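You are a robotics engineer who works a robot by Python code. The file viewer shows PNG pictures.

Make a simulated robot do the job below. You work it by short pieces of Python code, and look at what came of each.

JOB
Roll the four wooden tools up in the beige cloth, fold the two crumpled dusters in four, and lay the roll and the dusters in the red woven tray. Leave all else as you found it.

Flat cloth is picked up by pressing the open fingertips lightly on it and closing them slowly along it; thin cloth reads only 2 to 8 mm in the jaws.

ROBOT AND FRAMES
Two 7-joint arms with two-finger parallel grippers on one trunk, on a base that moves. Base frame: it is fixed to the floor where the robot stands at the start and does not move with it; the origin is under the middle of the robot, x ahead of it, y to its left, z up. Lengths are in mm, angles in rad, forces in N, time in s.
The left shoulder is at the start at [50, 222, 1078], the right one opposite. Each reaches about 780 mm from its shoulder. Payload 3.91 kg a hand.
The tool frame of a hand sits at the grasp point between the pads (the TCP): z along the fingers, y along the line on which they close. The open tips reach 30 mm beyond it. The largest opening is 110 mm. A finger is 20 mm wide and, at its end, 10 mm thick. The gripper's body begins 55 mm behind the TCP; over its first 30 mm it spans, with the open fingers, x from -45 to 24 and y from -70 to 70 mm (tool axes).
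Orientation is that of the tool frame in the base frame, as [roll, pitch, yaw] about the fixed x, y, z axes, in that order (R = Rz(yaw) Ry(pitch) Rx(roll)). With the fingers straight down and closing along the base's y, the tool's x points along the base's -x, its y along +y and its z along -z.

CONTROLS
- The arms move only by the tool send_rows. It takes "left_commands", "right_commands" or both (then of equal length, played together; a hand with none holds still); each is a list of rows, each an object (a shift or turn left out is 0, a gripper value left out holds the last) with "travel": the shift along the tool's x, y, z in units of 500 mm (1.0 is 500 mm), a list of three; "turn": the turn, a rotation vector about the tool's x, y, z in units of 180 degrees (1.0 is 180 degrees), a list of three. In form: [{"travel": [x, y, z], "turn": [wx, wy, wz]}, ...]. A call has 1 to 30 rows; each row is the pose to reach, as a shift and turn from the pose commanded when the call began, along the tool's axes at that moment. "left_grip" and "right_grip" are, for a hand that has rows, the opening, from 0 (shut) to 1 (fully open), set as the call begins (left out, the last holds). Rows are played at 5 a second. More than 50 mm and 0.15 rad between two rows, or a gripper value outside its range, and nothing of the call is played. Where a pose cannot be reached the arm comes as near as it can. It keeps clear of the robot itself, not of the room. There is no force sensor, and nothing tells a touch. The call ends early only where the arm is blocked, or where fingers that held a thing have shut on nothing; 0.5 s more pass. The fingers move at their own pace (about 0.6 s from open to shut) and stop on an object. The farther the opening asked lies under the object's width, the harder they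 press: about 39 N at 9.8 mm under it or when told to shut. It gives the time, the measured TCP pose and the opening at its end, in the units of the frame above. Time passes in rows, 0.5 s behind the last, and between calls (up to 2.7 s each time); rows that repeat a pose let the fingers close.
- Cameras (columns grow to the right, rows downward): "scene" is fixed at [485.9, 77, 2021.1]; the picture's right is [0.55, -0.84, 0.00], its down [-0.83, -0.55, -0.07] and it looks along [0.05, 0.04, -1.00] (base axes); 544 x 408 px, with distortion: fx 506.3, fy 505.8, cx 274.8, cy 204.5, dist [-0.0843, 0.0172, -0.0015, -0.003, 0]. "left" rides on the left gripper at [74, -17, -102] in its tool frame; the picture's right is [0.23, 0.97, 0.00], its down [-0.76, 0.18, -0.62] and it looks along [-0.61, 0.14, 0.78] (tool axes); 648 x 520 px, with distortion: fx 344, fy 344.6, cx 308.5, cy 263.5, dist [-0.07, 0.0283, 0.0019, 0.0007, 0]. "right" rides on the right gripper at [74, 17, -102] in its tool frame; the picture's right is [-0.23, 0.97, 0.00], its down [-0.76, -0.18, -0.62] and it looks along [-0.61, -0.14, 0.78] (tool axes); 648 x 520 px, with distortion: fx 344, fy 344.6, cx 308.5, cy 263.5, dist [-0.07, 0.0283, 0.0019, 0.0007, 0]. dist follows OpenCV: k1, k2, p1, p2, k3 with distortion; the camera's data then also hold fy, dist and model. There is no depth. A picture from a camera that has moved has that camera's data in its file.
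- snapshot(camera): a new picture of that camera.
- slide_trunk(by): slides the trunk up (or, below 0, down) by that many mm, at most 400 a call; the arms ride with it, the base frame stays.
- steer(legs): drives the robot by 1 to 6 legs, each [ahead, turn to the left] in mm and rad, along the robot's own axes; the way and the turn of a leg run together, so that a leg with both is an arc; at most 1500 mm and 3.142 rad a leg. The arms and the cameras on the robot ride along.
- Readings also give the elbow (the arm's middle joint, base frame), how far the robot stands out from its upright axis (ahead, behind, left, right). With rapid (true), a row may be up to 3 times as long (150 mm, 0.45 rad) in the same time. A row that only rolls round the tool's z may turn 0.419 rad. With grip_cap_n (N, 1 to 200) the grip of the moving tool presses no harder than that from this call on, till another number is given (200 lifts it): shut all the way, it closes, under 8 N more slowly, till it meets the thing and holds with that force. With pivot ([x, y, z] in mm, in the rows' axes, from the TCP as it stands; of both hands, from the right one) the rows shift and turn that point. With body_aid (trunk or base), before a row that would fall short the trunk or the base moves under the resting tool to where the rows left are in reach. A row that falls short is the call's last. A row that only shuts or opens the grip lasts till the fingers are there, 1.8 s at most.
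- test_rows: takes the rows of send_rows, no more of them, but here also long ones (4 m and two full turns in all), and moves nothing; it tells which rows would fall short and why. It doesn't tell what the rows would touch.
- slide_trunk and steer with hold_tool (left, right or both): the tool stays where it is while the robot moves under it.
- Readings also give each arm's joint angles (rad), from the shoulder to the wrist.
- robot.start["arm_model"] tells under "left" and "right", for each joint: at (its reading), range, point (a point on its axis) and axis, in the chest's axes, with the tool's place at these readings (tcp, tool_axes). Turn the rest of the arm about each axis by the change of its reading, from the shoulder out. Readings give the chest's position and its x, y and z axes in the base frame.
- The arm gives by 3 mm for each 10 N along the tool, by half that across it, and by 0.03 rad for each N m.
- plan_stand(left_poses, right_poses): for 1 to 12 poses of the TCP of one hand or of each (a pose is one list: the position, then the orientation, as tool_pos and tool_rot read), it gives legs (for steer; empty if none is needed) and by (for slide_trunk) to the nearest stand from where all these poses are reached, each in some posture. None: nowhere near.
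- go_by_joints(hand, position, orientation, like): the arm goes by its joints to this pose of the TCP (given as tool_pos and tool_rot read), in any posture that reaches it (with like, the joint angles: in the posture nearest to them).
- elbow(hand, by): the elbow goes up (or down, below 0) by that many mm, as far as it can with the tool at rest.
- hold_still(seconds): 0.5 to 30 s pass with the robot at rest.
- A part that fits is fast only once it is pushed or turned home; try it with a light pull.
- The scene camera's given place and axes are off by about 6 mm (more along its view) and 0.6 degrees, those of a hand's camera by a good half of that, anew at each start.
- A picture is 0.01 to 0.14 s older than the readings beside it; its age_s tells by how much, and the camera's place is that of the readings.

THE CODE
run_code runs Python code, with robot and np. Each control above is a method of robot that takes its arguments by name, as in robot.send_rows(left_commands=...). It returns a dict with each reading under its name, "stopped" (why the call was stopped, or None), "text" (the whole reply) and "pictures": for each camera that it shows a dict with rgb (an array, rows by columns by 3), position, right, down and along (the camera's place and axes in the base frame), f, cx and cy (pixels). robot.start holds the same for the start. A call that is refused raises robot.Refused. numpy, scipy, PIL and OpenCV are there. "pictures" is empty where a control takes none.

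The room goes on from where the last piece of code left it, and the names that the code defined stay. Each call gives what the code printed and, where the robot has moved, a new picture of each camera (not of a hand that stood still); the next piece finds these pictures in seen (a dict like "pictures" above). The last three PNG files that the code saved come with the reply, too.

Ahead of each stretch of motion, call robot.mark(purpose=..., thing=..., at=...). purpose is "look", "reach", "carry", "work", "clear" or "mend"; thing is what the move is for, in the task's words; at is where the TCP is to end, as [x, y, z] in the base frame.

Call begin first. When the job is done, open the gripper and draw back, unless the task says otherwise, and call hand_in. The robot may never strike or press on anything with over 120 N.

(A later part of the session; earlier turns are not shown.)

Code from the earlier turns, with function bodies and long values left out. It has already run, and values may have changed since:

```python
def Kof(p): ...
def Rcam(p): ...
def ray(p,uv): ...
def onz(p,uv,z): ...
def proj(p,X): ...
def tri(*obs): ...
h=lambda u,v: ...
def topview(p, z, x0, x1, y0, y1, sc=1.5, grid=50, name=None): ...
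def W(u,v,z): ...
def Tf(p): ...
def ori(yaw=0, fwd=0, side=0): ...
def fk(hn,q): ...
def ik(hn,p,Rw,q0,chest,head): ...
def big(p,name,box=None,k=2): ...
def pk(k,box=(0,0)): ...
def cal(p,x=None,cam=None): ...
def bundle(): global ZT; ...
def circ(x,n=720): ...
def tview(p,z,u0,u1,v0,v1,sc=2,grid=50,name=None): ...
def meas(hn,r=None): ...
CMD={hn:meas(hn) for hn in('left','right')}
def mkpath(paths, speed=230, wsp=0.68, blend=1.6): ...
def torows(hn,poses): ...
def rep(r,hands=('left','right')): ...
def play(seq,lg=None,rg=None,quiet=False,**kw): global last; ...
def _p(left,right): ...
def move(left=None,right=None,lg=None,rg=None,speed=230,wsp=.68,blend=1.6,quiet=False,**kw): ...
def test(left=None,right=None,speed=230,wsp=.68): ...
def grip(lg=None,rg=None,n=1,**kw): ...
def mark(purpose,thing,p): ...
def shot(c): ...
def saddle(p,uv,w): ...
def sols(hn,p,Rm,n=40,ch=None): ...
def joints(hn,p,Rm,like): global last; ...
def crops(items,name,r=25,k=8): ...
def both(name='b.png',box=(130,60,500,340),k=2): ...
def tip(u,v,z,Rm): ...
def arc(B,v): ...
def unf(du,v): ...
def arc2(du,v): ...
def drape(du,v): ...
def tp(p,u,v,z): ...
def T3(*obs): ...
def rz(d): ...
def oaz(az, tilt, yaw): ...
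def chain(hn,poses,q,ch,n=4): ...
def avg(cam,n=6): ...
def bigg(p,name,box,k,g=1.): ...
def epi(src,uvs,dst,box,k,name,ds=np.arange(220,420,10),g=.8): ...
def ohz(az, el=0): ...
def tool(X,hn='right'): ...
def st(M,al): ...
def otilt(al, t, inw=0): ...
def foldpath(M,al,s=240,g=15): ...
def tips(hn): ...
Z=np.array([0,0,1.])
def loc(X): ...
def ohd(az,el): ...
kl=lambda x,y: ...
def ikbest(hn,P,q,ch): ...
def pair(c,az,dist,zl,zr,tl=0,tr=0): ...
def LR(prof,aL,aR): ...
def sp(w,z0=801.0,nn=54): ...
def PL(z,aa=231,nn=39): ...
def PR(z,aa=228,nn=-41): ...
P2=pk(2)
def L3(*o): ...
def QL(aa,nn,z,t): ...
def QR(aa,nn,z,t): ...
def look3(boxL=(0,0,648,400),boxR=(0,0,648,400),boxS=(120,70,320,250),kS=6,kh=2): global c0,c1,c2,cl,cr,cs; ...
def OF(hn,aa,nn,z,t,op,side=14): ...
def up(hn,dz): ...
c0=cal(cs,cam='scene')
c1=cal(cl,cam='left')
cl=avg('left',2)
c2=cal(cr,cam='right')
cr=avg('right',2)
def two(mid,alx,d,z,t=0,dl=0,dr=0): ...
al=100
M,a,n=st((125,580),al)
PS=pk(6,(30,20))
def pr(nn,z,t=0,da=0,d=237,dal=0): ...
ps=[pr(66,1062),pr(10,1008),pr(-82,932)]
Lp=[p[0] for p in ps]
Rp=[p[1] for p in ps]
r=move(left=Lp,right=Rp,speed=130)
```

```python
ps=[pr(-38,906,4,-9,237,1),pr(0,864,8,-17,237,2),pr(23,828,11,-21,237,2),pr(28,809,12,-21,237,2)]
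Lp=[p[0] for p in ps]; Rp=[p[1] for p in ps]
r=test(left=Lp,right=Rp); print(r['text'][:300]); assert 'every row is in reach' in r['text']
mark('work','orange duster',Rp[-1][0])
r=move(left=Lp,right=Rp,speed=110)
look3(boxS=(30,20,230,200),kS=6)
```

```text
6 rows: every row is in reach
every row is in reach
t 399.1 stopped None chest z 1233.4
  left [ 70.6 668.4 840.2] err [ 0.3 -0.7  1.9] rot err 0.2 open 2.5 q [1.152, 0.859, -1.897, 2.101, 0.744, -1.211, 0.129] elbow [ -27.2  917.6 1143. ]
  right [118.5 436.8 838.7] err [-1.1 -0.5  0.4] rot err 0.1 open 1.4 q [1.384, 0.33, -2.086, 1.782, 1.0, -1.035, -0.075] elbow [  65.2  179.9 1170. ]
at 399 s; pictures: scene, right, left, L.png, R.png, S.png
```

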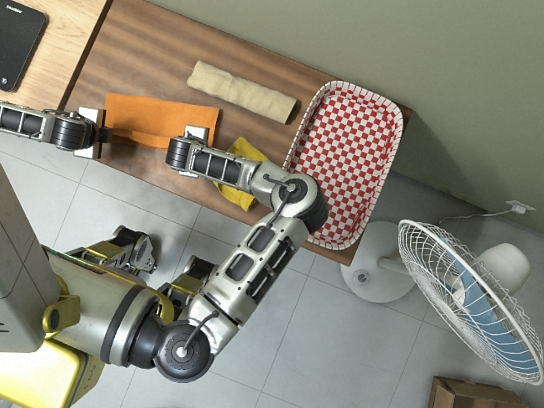

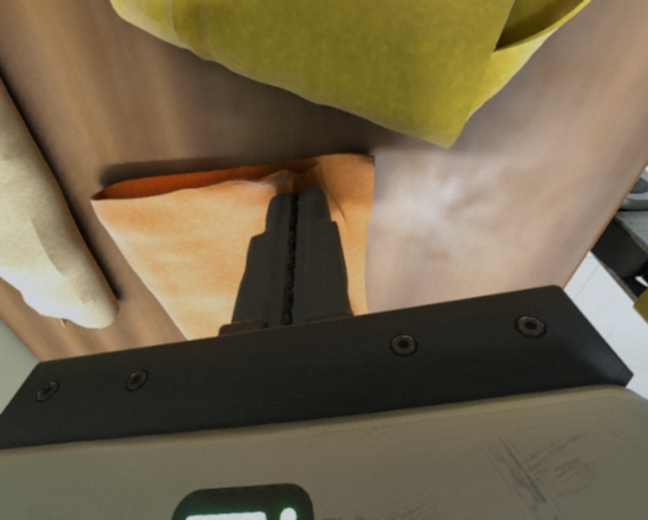

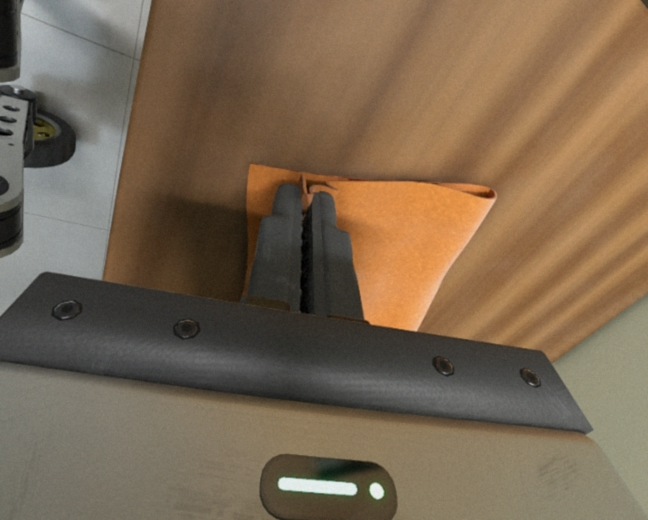

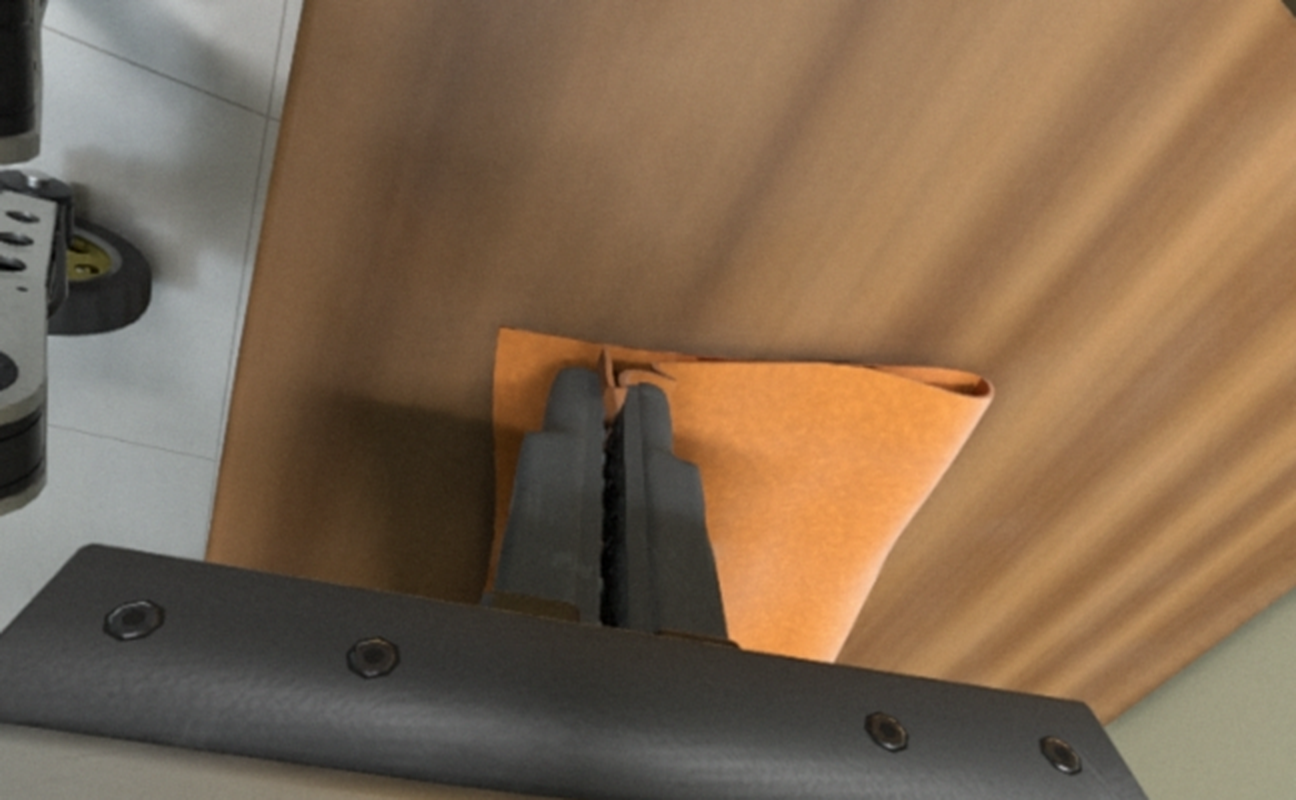

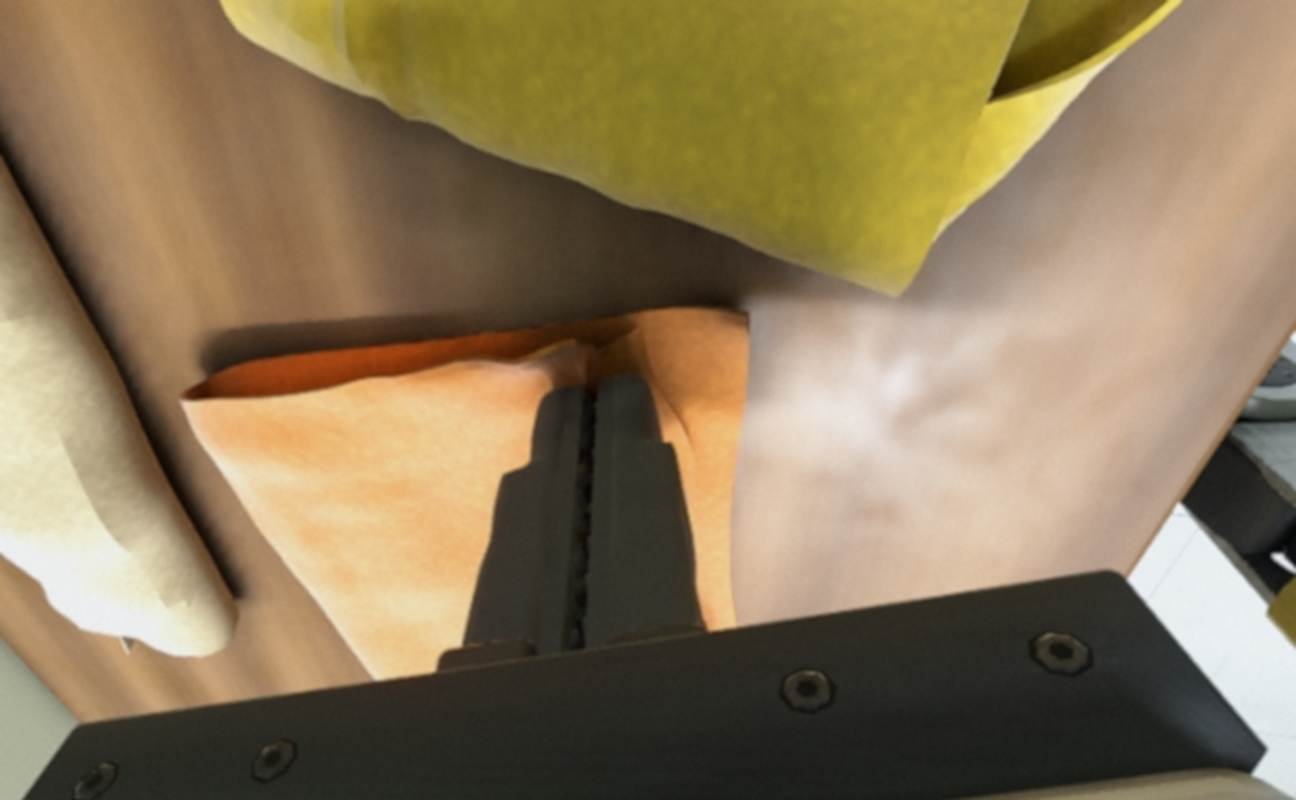

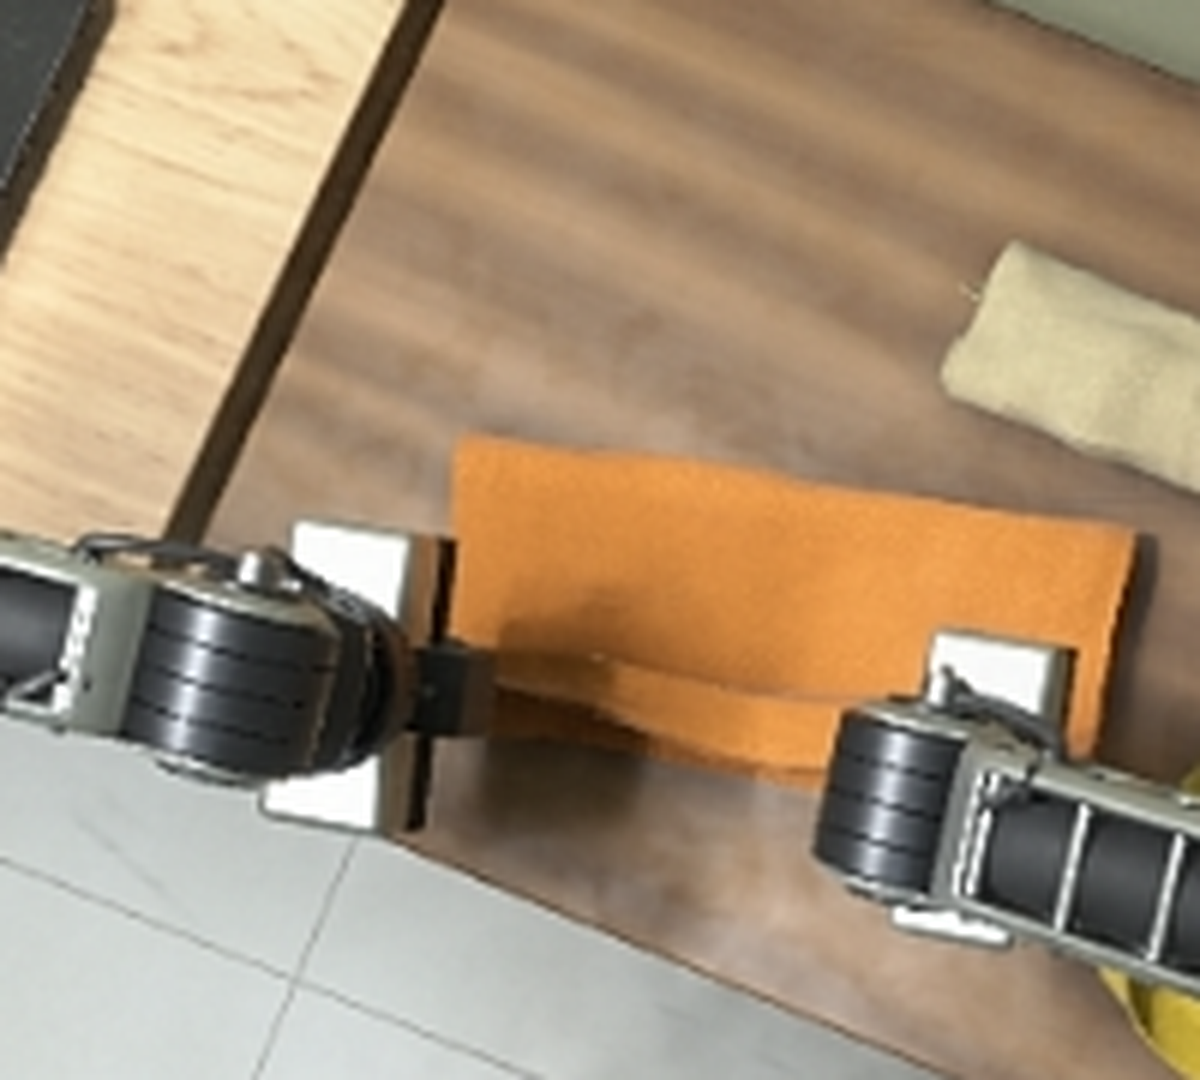

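```python
ps=[pr(31,809.5,12,-21,237,2),pr(35,810,12,-21,237,2),pr(37,810.5,12,-21,237,2)]
mark('clear','orange duster',ps[-1][1][0])
r=play({'left':[p[0] for p in ps],'right':[p[1] for p in ps]},lg=30,rg=30)
look3(boxL=(130,60,450,330),boxR=(130,60,450,330),kh=4,boxS=(30,20,230,200),kS=6)
```

```text
t 400.1 stopped None chest z 1233.2
  left [ 61.4 667.3 839.7] err [-0.  -0.2 -0.1] rot err 0.2 open 30.5 q [1.14, 0.864, -1.902, 2.129, 0.719, -1.225, 0.154] elbow [ -29.  919. 1140.]
  right [110.3 435.6 840. ] err [-0.5 -0.1  0.2] rot err 0.1 open 30.5 q [1.384, 0.339, -2.087, 1.817, 0.979, -1.049, -0.047] elbow [  63.8  178.2 1170. ]
at 400 s; pictures: scene, right, left, L.png, R.png, S.png
```

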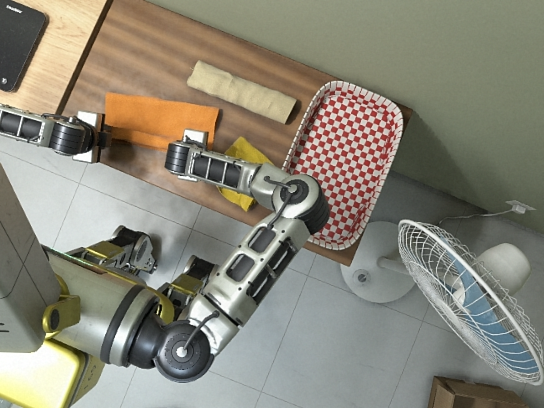

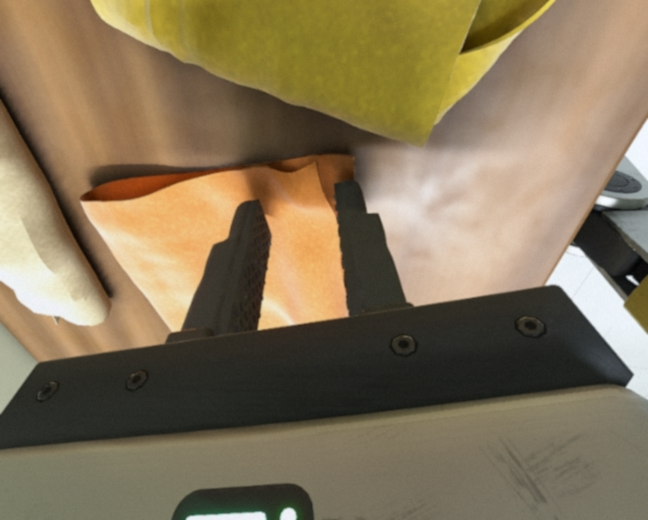

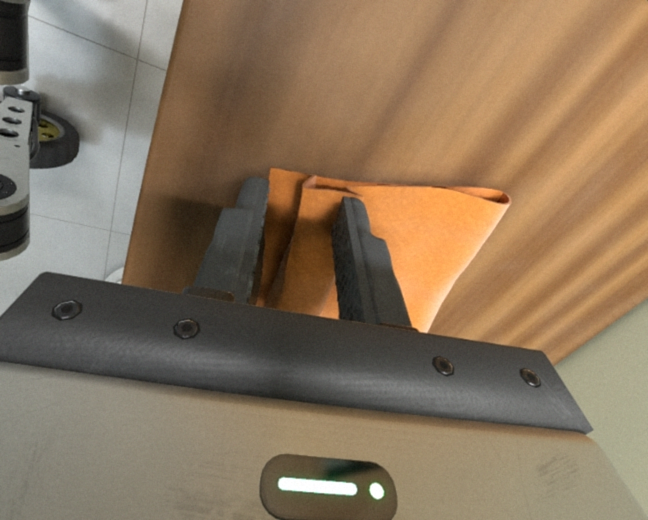

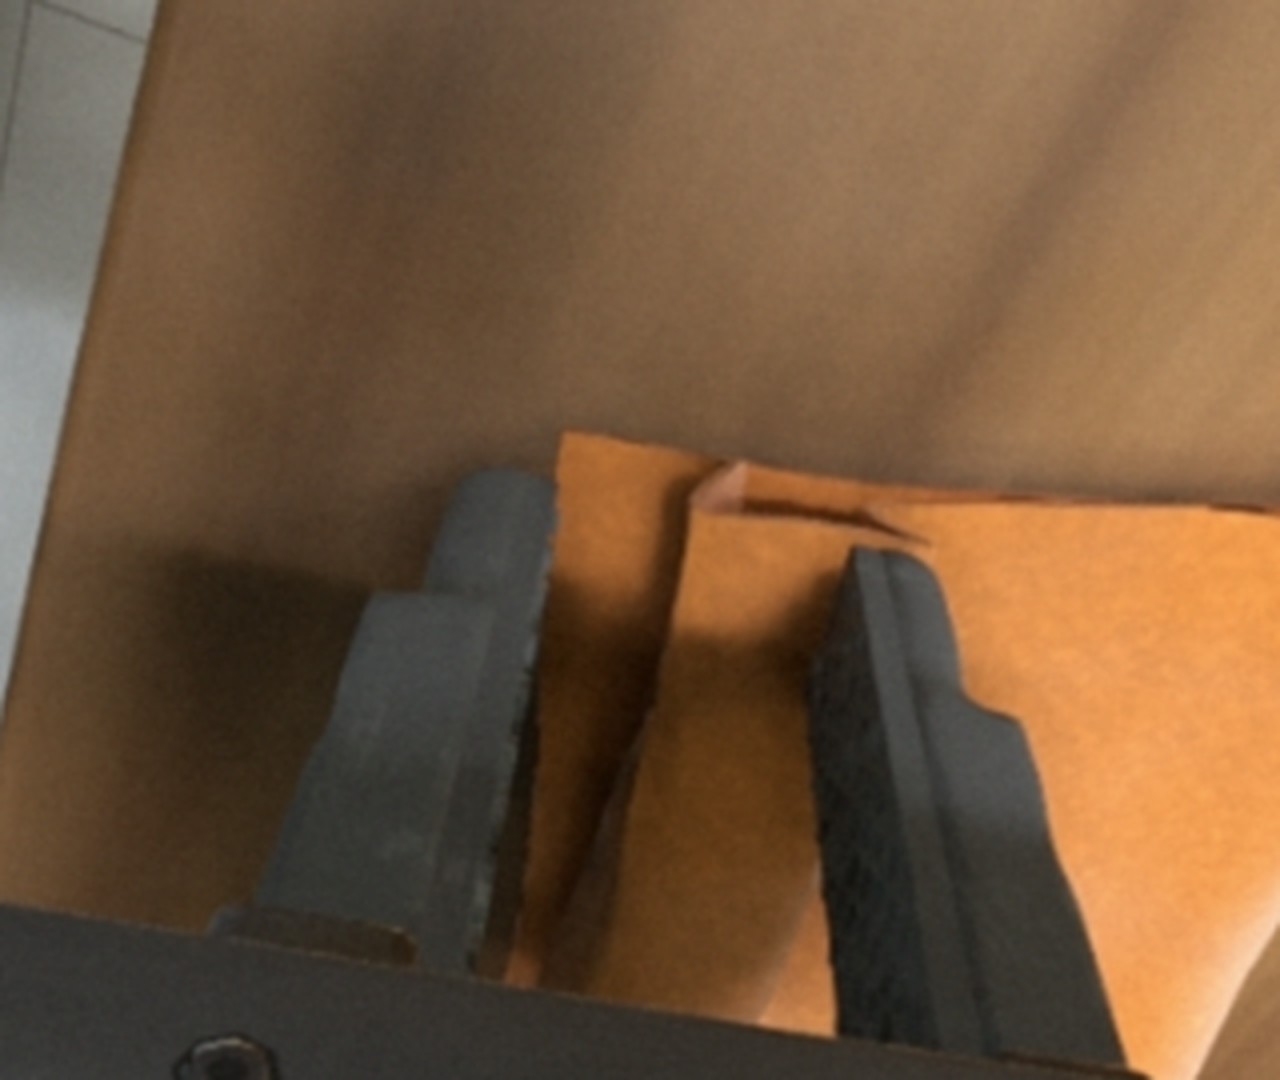

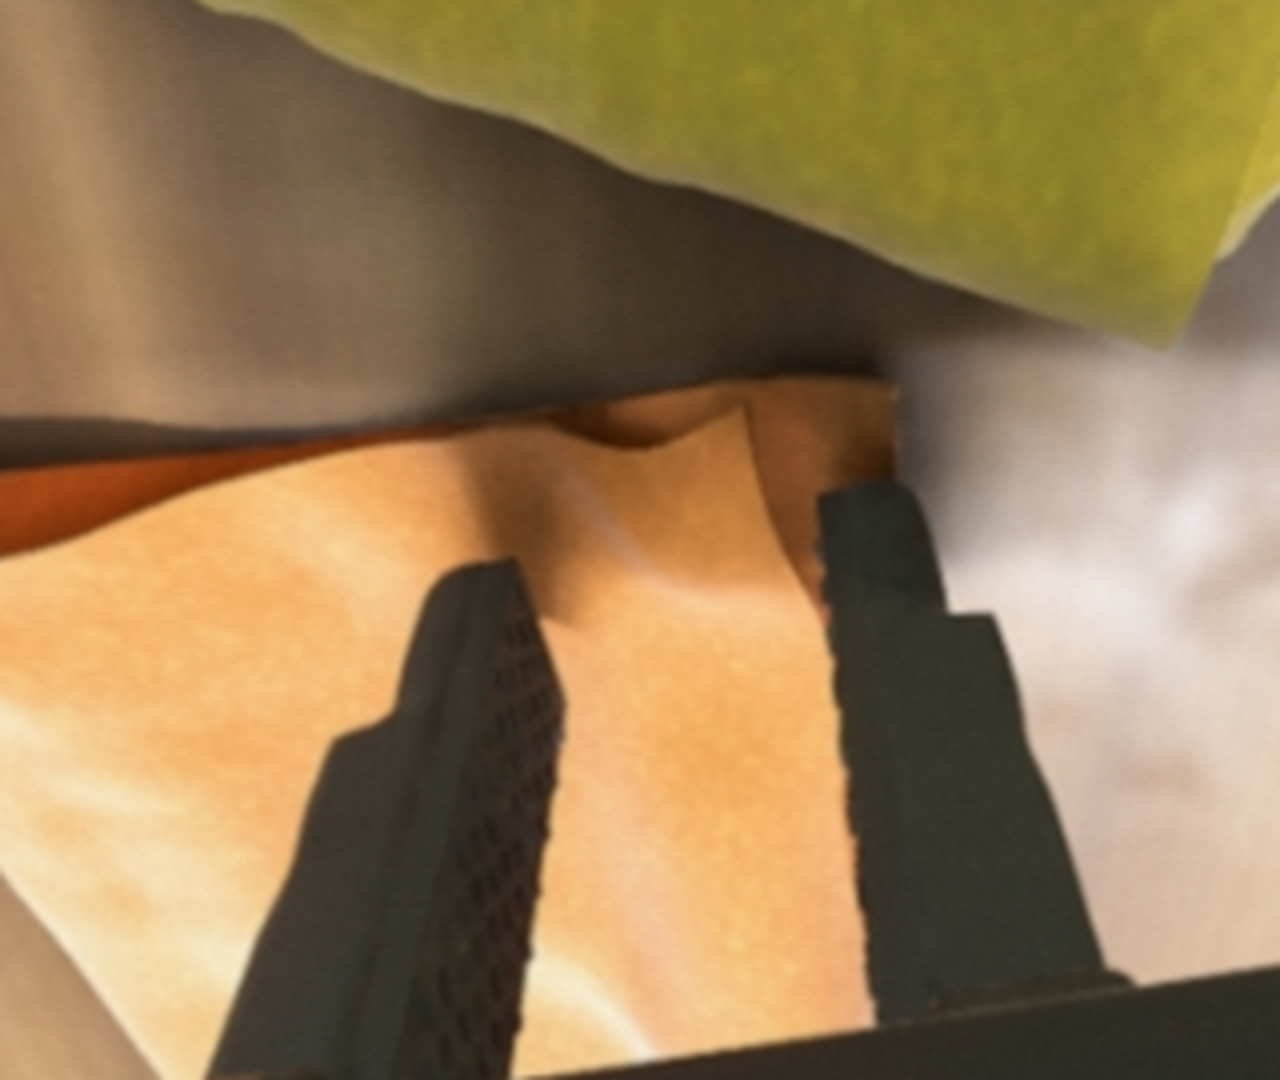

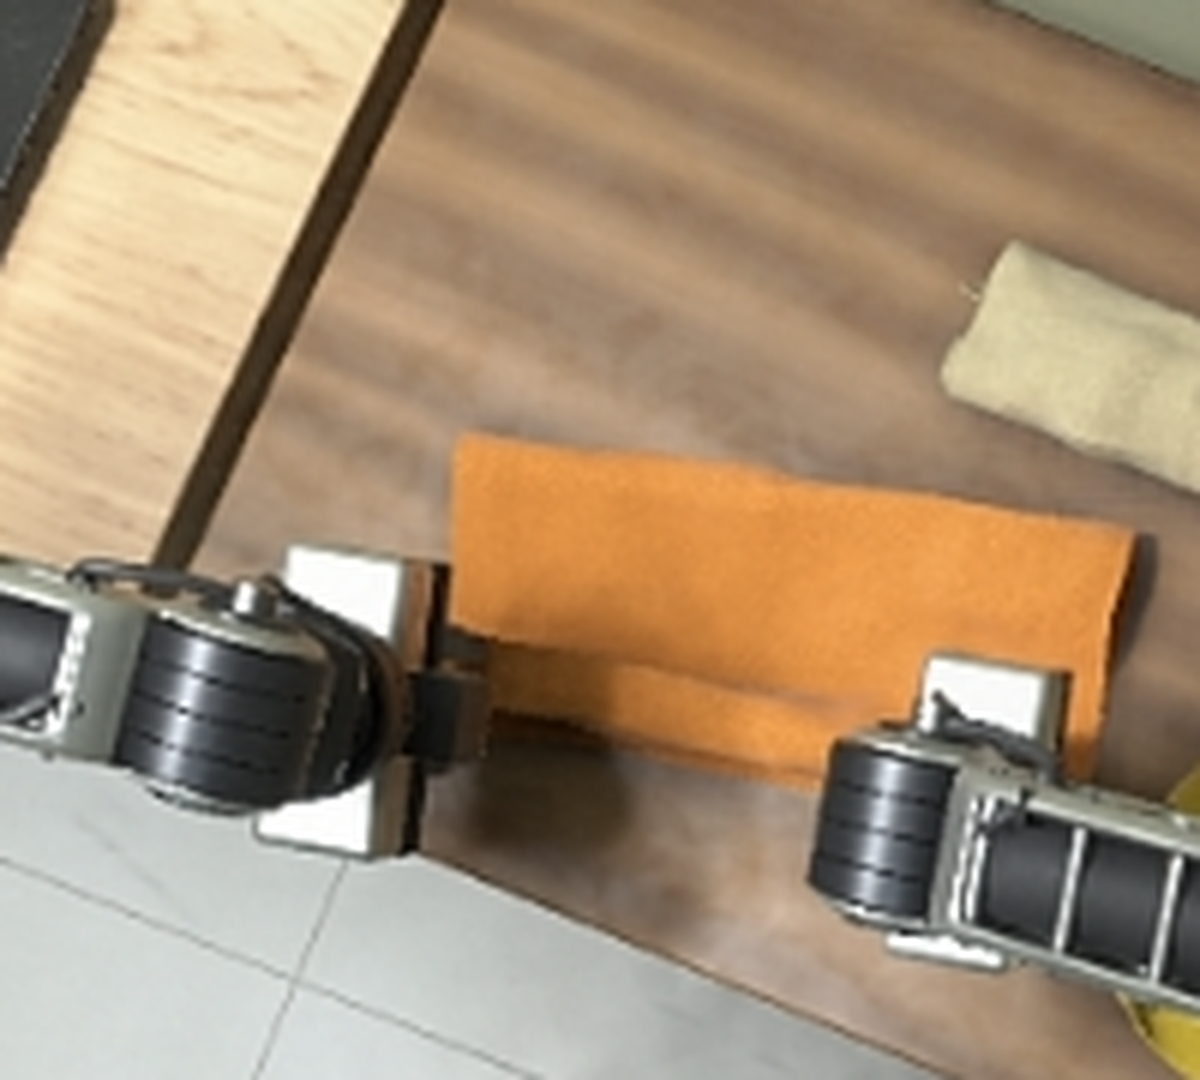

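```python
P4=pk(4,(130,60))
cr=avg('right',6); c2=cal(cr,cam='right')
for nm,q,z in (('bot corner',(897,385),806),('bot corner',(897,385),802),('bot side',(740,379),803),('bot side',(540,410),802),('bot side',(200,450),803),('top corner',(745,405),808),('top side',(630,448),811),('top side',(480,428),808),('top edge',(820,605),807)):
    print(nm,loc(Tf(onz(c2,P4(*q),z))))
print('loop R',L3((c2,(80,200)),(c0,PS(1135,532))))
print('loop L',L3((c1,(511,199)),(c0,PS(458,432))))
print('D',loc(Tf(onz(c1,P4(565,432),802))),'A',loc(Tf(onz(c1,P4(692,505),807))))
for q in [(620,452),(780,475),(960,500)]: print('fold',loc(Tf(onz(c0,PS(*q),807))))
bigg(cr,'R.png',(70,120,400,300),4,1.2)
```

```text
bot corner [-160.2   60.2  806. ]
bot corner [-158.5   59.6  802. ]
bot side [-161.1   44.1  803. ]
bot side [-159.6   21.5  802. ]
bot side [-159.7  -20.8  803. ]
top corner [-160.4   45.5  808. ]
top side [-158.4   33.9  811. ]
top side [-160.8   17.1  808. ]
top edge [-136.7   49.4  807. ]
loop R (array([-156.6,  -78.7,  812. ]), [1.7, 1.7])
loop L (array([120.7, -61.7, 813.7]), [0.7, 0.7])
D [110.2  58.3 802. ] A [106.4  44.2 807. ]
fold [ 56.3 -69.1 807. ]
fold [-10.4 -73.2 807. ]
fold [-84.8 -78.3 807. ]
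at 400 s; pictures: R.png
```

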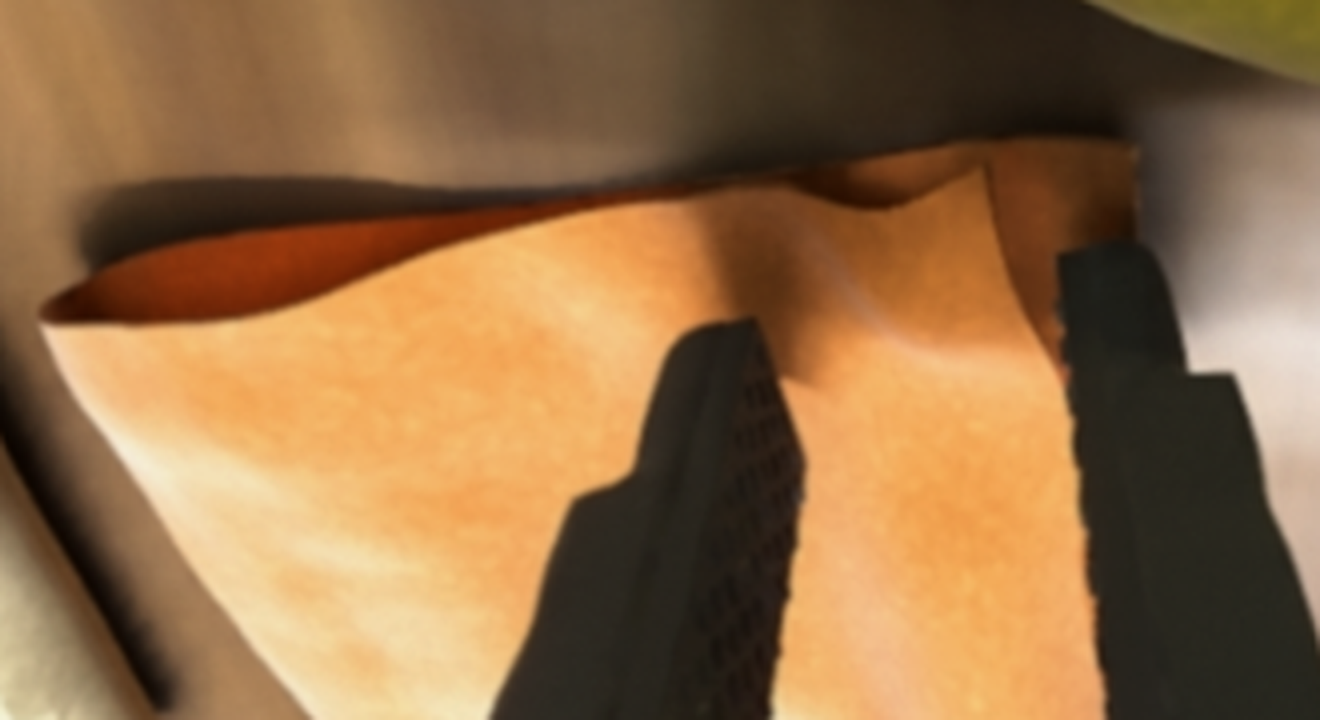

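```python
def NH(aa,nn,z,t=0,side=5,al_=None): return tip(*(M+aa*a+nn*n+z*Z),otilt(al+90 if al_ is None else al_,t,-side))       # right arm, near side; t>0: fingers lean to +a
def FH(aa,nn,z,t=0,side=12,al_=None): return tip(*(M+aa*a+nn*n+z*Z),otilt(al-90 if al_ is None else al_,-t,-side))    # left arm, far side
Lp=[up('left',30),FH(20,-25,865,0,4,55),FH(-105,-52,850),FH(-130,-52,826)]
Rp=[up('right',30),NH(-140,42,855,0,2,230),NH(-133,45,842),NH(-131,45,822)]
r=test(left=Lp,right=Rp); print(r['text'][:300]); assert 'every row is in reach' in r['text']
mark('reach','orange duster',Rp[-1][0])
r=play({'left':[up('left',10),up('left',30)],'right':[up('right',10),up('right',30)]},quiet=True) if 0 else None
r=move(left=Lp,right=Rp,speed=170)
r=grip(lg=42,rg=38)
look3(boxL=(130,60,450,330),boxR=(130,60,450,330),kh=4,boxS=(70,40,270,220),kS=6)
```

```text
16 rows: every row is in reach
every row is in reach
t 403.8 stopped None chest z 1232.1
  left [204.2 461.5 855.1] err [-0.7 -0.6 -0.2] rot err 0.3 open 30.5 q [1.253, -0.037, -1.744, 0.841, 1.625, -1.347, -2.087] elbow [  65.4  673.8 1136. ]
  right [100.  442.2 852.2] err [-0.8 -0.6  0.3] rot err 0.3 open 30.5 q [1.234, 0.379, -1.84, 1.791, 1.072, -1.255, 1.367] elbow [  50.5  167.5 1133. ]
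t 404.4 stopped None chest z 1232.0
  left [204.8 461.9 855.7] err [-0.1 -0.2  0.4] rot err 0.2 open 42.5 q [1.255, -0.037, -1.744, 0.841, 1.625, -1.347, -2.089] elbow [  65.4  673.8 1136. ]
  right [100.2 442.  852. ] err [-0.7 -0.7  0.1] rot err 0.3 open 37.4 q [1.234, 0.38, -1.84, 1.791, 1.072, -1.255, 1.367] elbow [  50.5  167.5 1133. ]
at 404 s; pictures: scene, right, left, L.png, R.png, S.png
```

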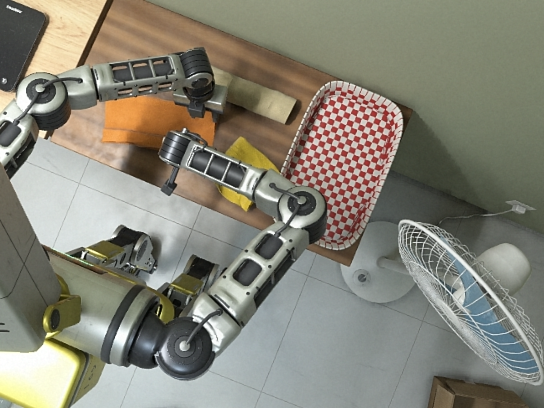

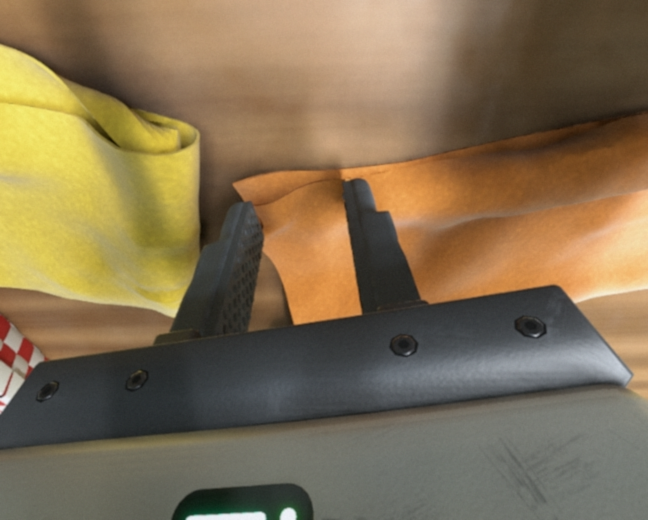

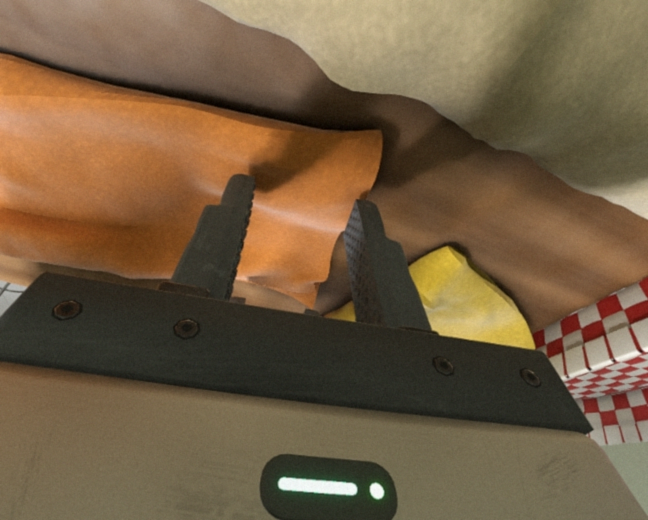

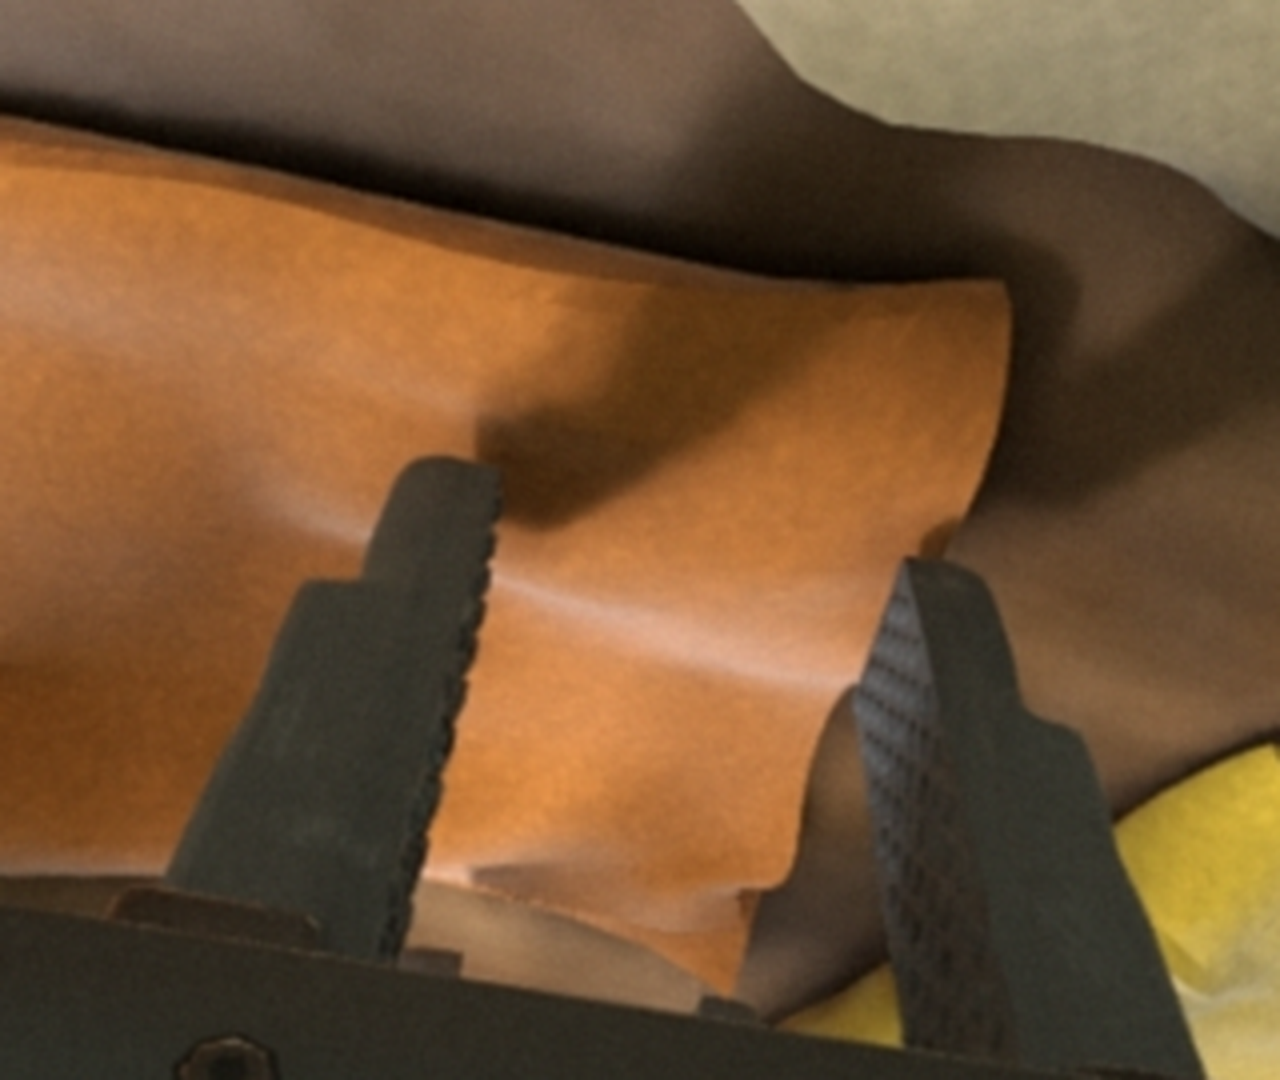

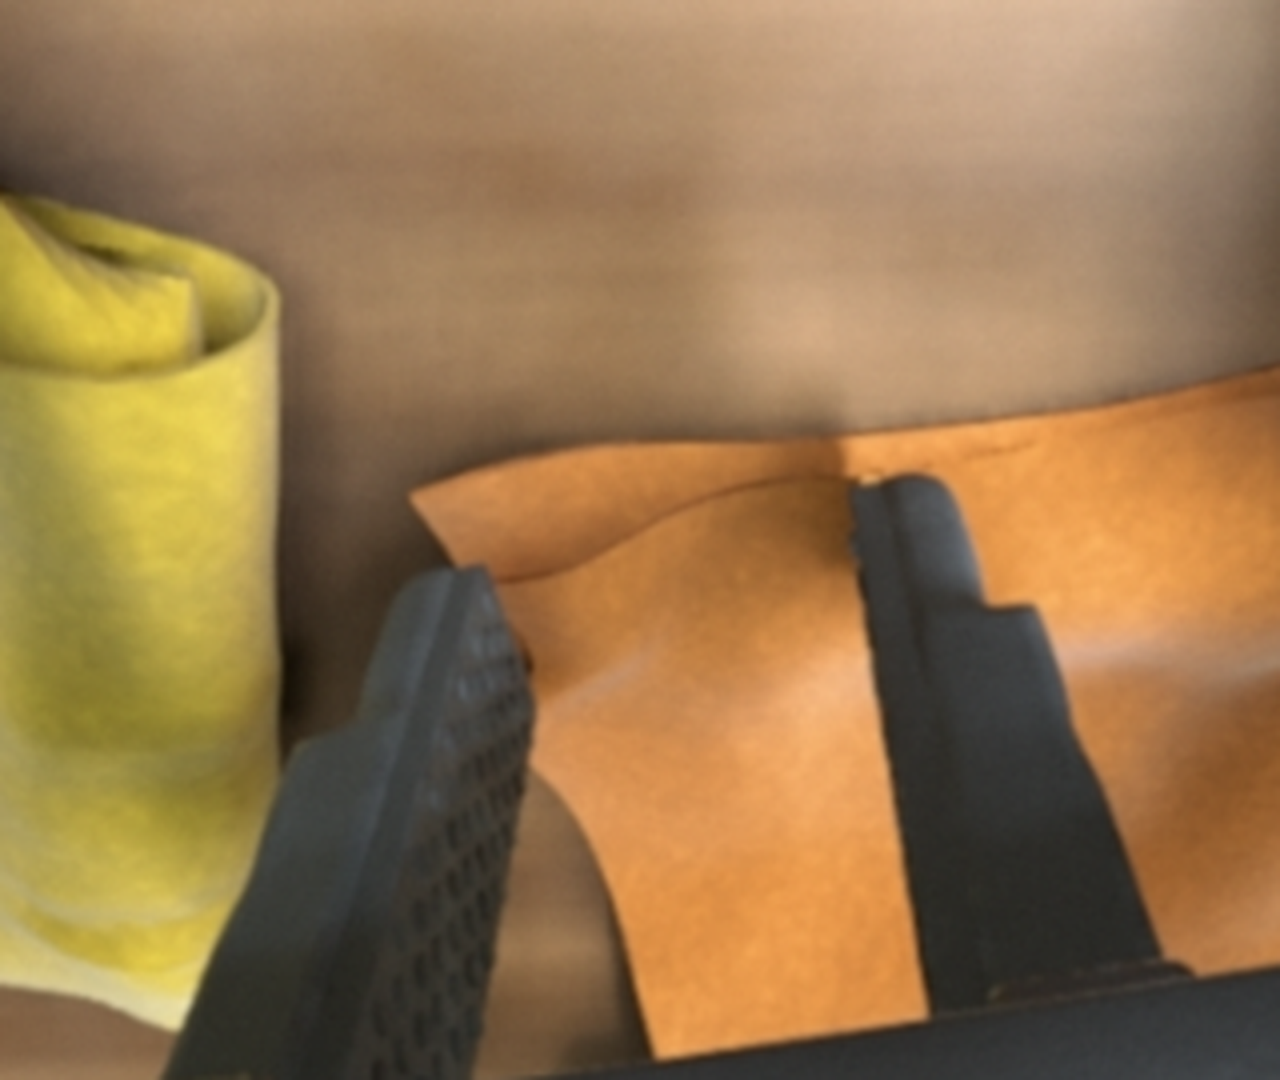

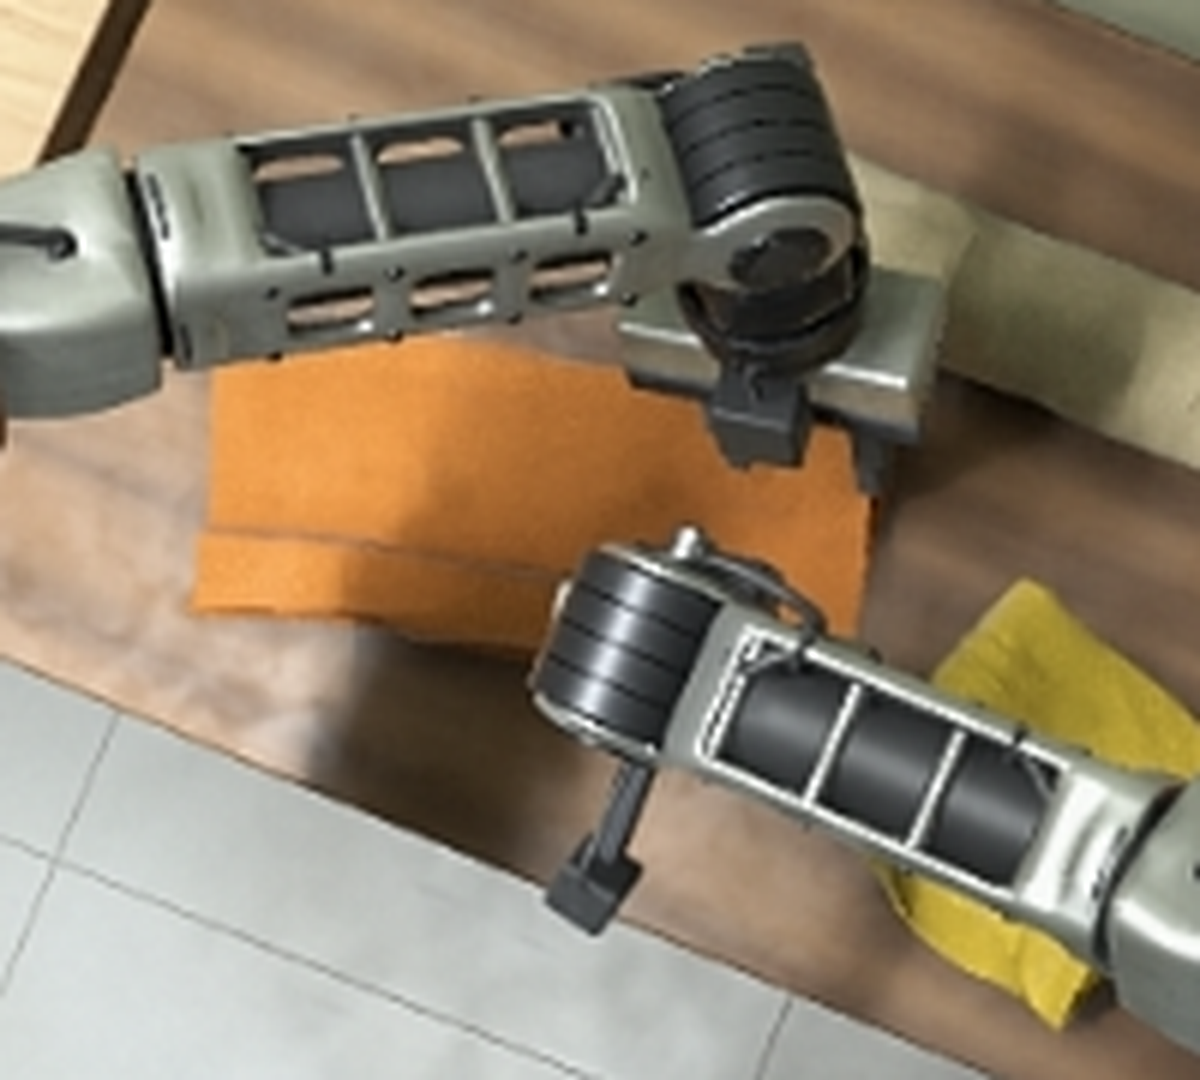

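```python
print('bot corner',L3((c1,P4(737,995)),(c2,P4(408,495))))
for nm,q,z in (('bot corner',(408,495),803),('bot edge',(600,443),802),('bot edge',(780,438),802),('bot edge',(1000,420),802),('top edge',(510,582),807),('top edge',(680,512),806),('top edge',(800,477),804),('top edge',(1000,450),803),('side',(455,565),802)):
    print(nm,loc(Tf(onz(c2,P4(*q),z))))
for nm,q,z in (('loop',(1005,282),812),('side',(1008,400),816),('side',(965,520),816),('side',(950,555),802),('fold',(780,277),810),('fold',(500,222),810)):
    print(nm,loc(Tf(onz(c1,P4(*q),z))))
print(loc(tips('left')),loc(tips('right')))
```

```text
bot corner (array([-161.5,   57.2,  804.8]), [0.4, 0.4])
bot corner [-162.5   56.2  803. ]
bot edge [-139.    56.9  802. ]
bot edge [-118.9   52.9  802. ]
bot edge [-94.   49.6 802. ]
top edge [-153.5   44.3  807. ]
top edge [-131.7   48.4  806. ]
top edge [-117.4   48.6  804. ]
top edge [-94.4  46.3 803. ]
side [-160.8   45.1  802. ]
loop [-153.1  -88.9  812. ]
side [-157.2  -78.6  816. ]
side [-158.5  -62.8  816. ]
side [-163.4  -47.1  802. ]
fold [-131.5  -82.6  810. ]
fold [-102.9  -81.4  810. ]
[-130.  -52.  826.] [-131.   45.  822.]
at 404 s; pictures: none, as the robot has not moved
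```

```python
mark('reach','orange duster',NH(-131,44,801.4)[0])
r=move(left=[FH(-127,-57,815),FH(-127,-57,803.1)],right=[NH(-131,44,812,-.6),NH(-131,44,801.3,-.6)],speed=60)
cr=avg('right',2); bigg(cr,'R0.png',(130,60,450,330),3,1.0)
mark('work','orange duster',CMD['right'][0])
r=grip(lg=0,rg=0,grip_cap_n=7,n=8)
cl=avg('left',2); cr=avg('right',2)
bigg(cl,'L.png',(130,60,450,330),4); bigg(cr,'R.png',(130,60,450,330),4)
```

```text
t 405.6 stopped None chest z 1232.2
  left [209.5 465.6 834.3] err [ 0.2 -0.3  1.9] rot err 0.2 open 42.4 q [1.208, -0.073, -1.742, 0.73, 1.611, -1.325, -2.159] elbow [  59.2  662.7 1124. ]
  right [101.1 442.7 832.3] err [-0.7 -0.5  1.1] rot err 0.3 open 37.4 q [1.196, 0.36, -1.857, 1.738, 1.035, -1.229, 1.358] elbow [  47.6  173.1 1123. ]
t 409.9 stopped None chest z 1233.1
  left [209.2 465.4 834.1] err [-0.2 -0.5  1.7] rot err 0.1 open 2.5 q [1.216, -0.075, -1.773, 0.731, 1.639, -1.309, -2.161] elbow [  60.2  662.6 1127. ]
  right [100.9 443.1 832.4] err [-0.9 -0.1  1.2] rot err 0.4 open 1.9 q [1.192, 0.358, -1.855, 1.737, 1.03, -1.232, 1.365] elbow [  47.7  174.1 1122. ]
at 410 s; pictures: scene, right, left, R0.png, L.png, R.png
```

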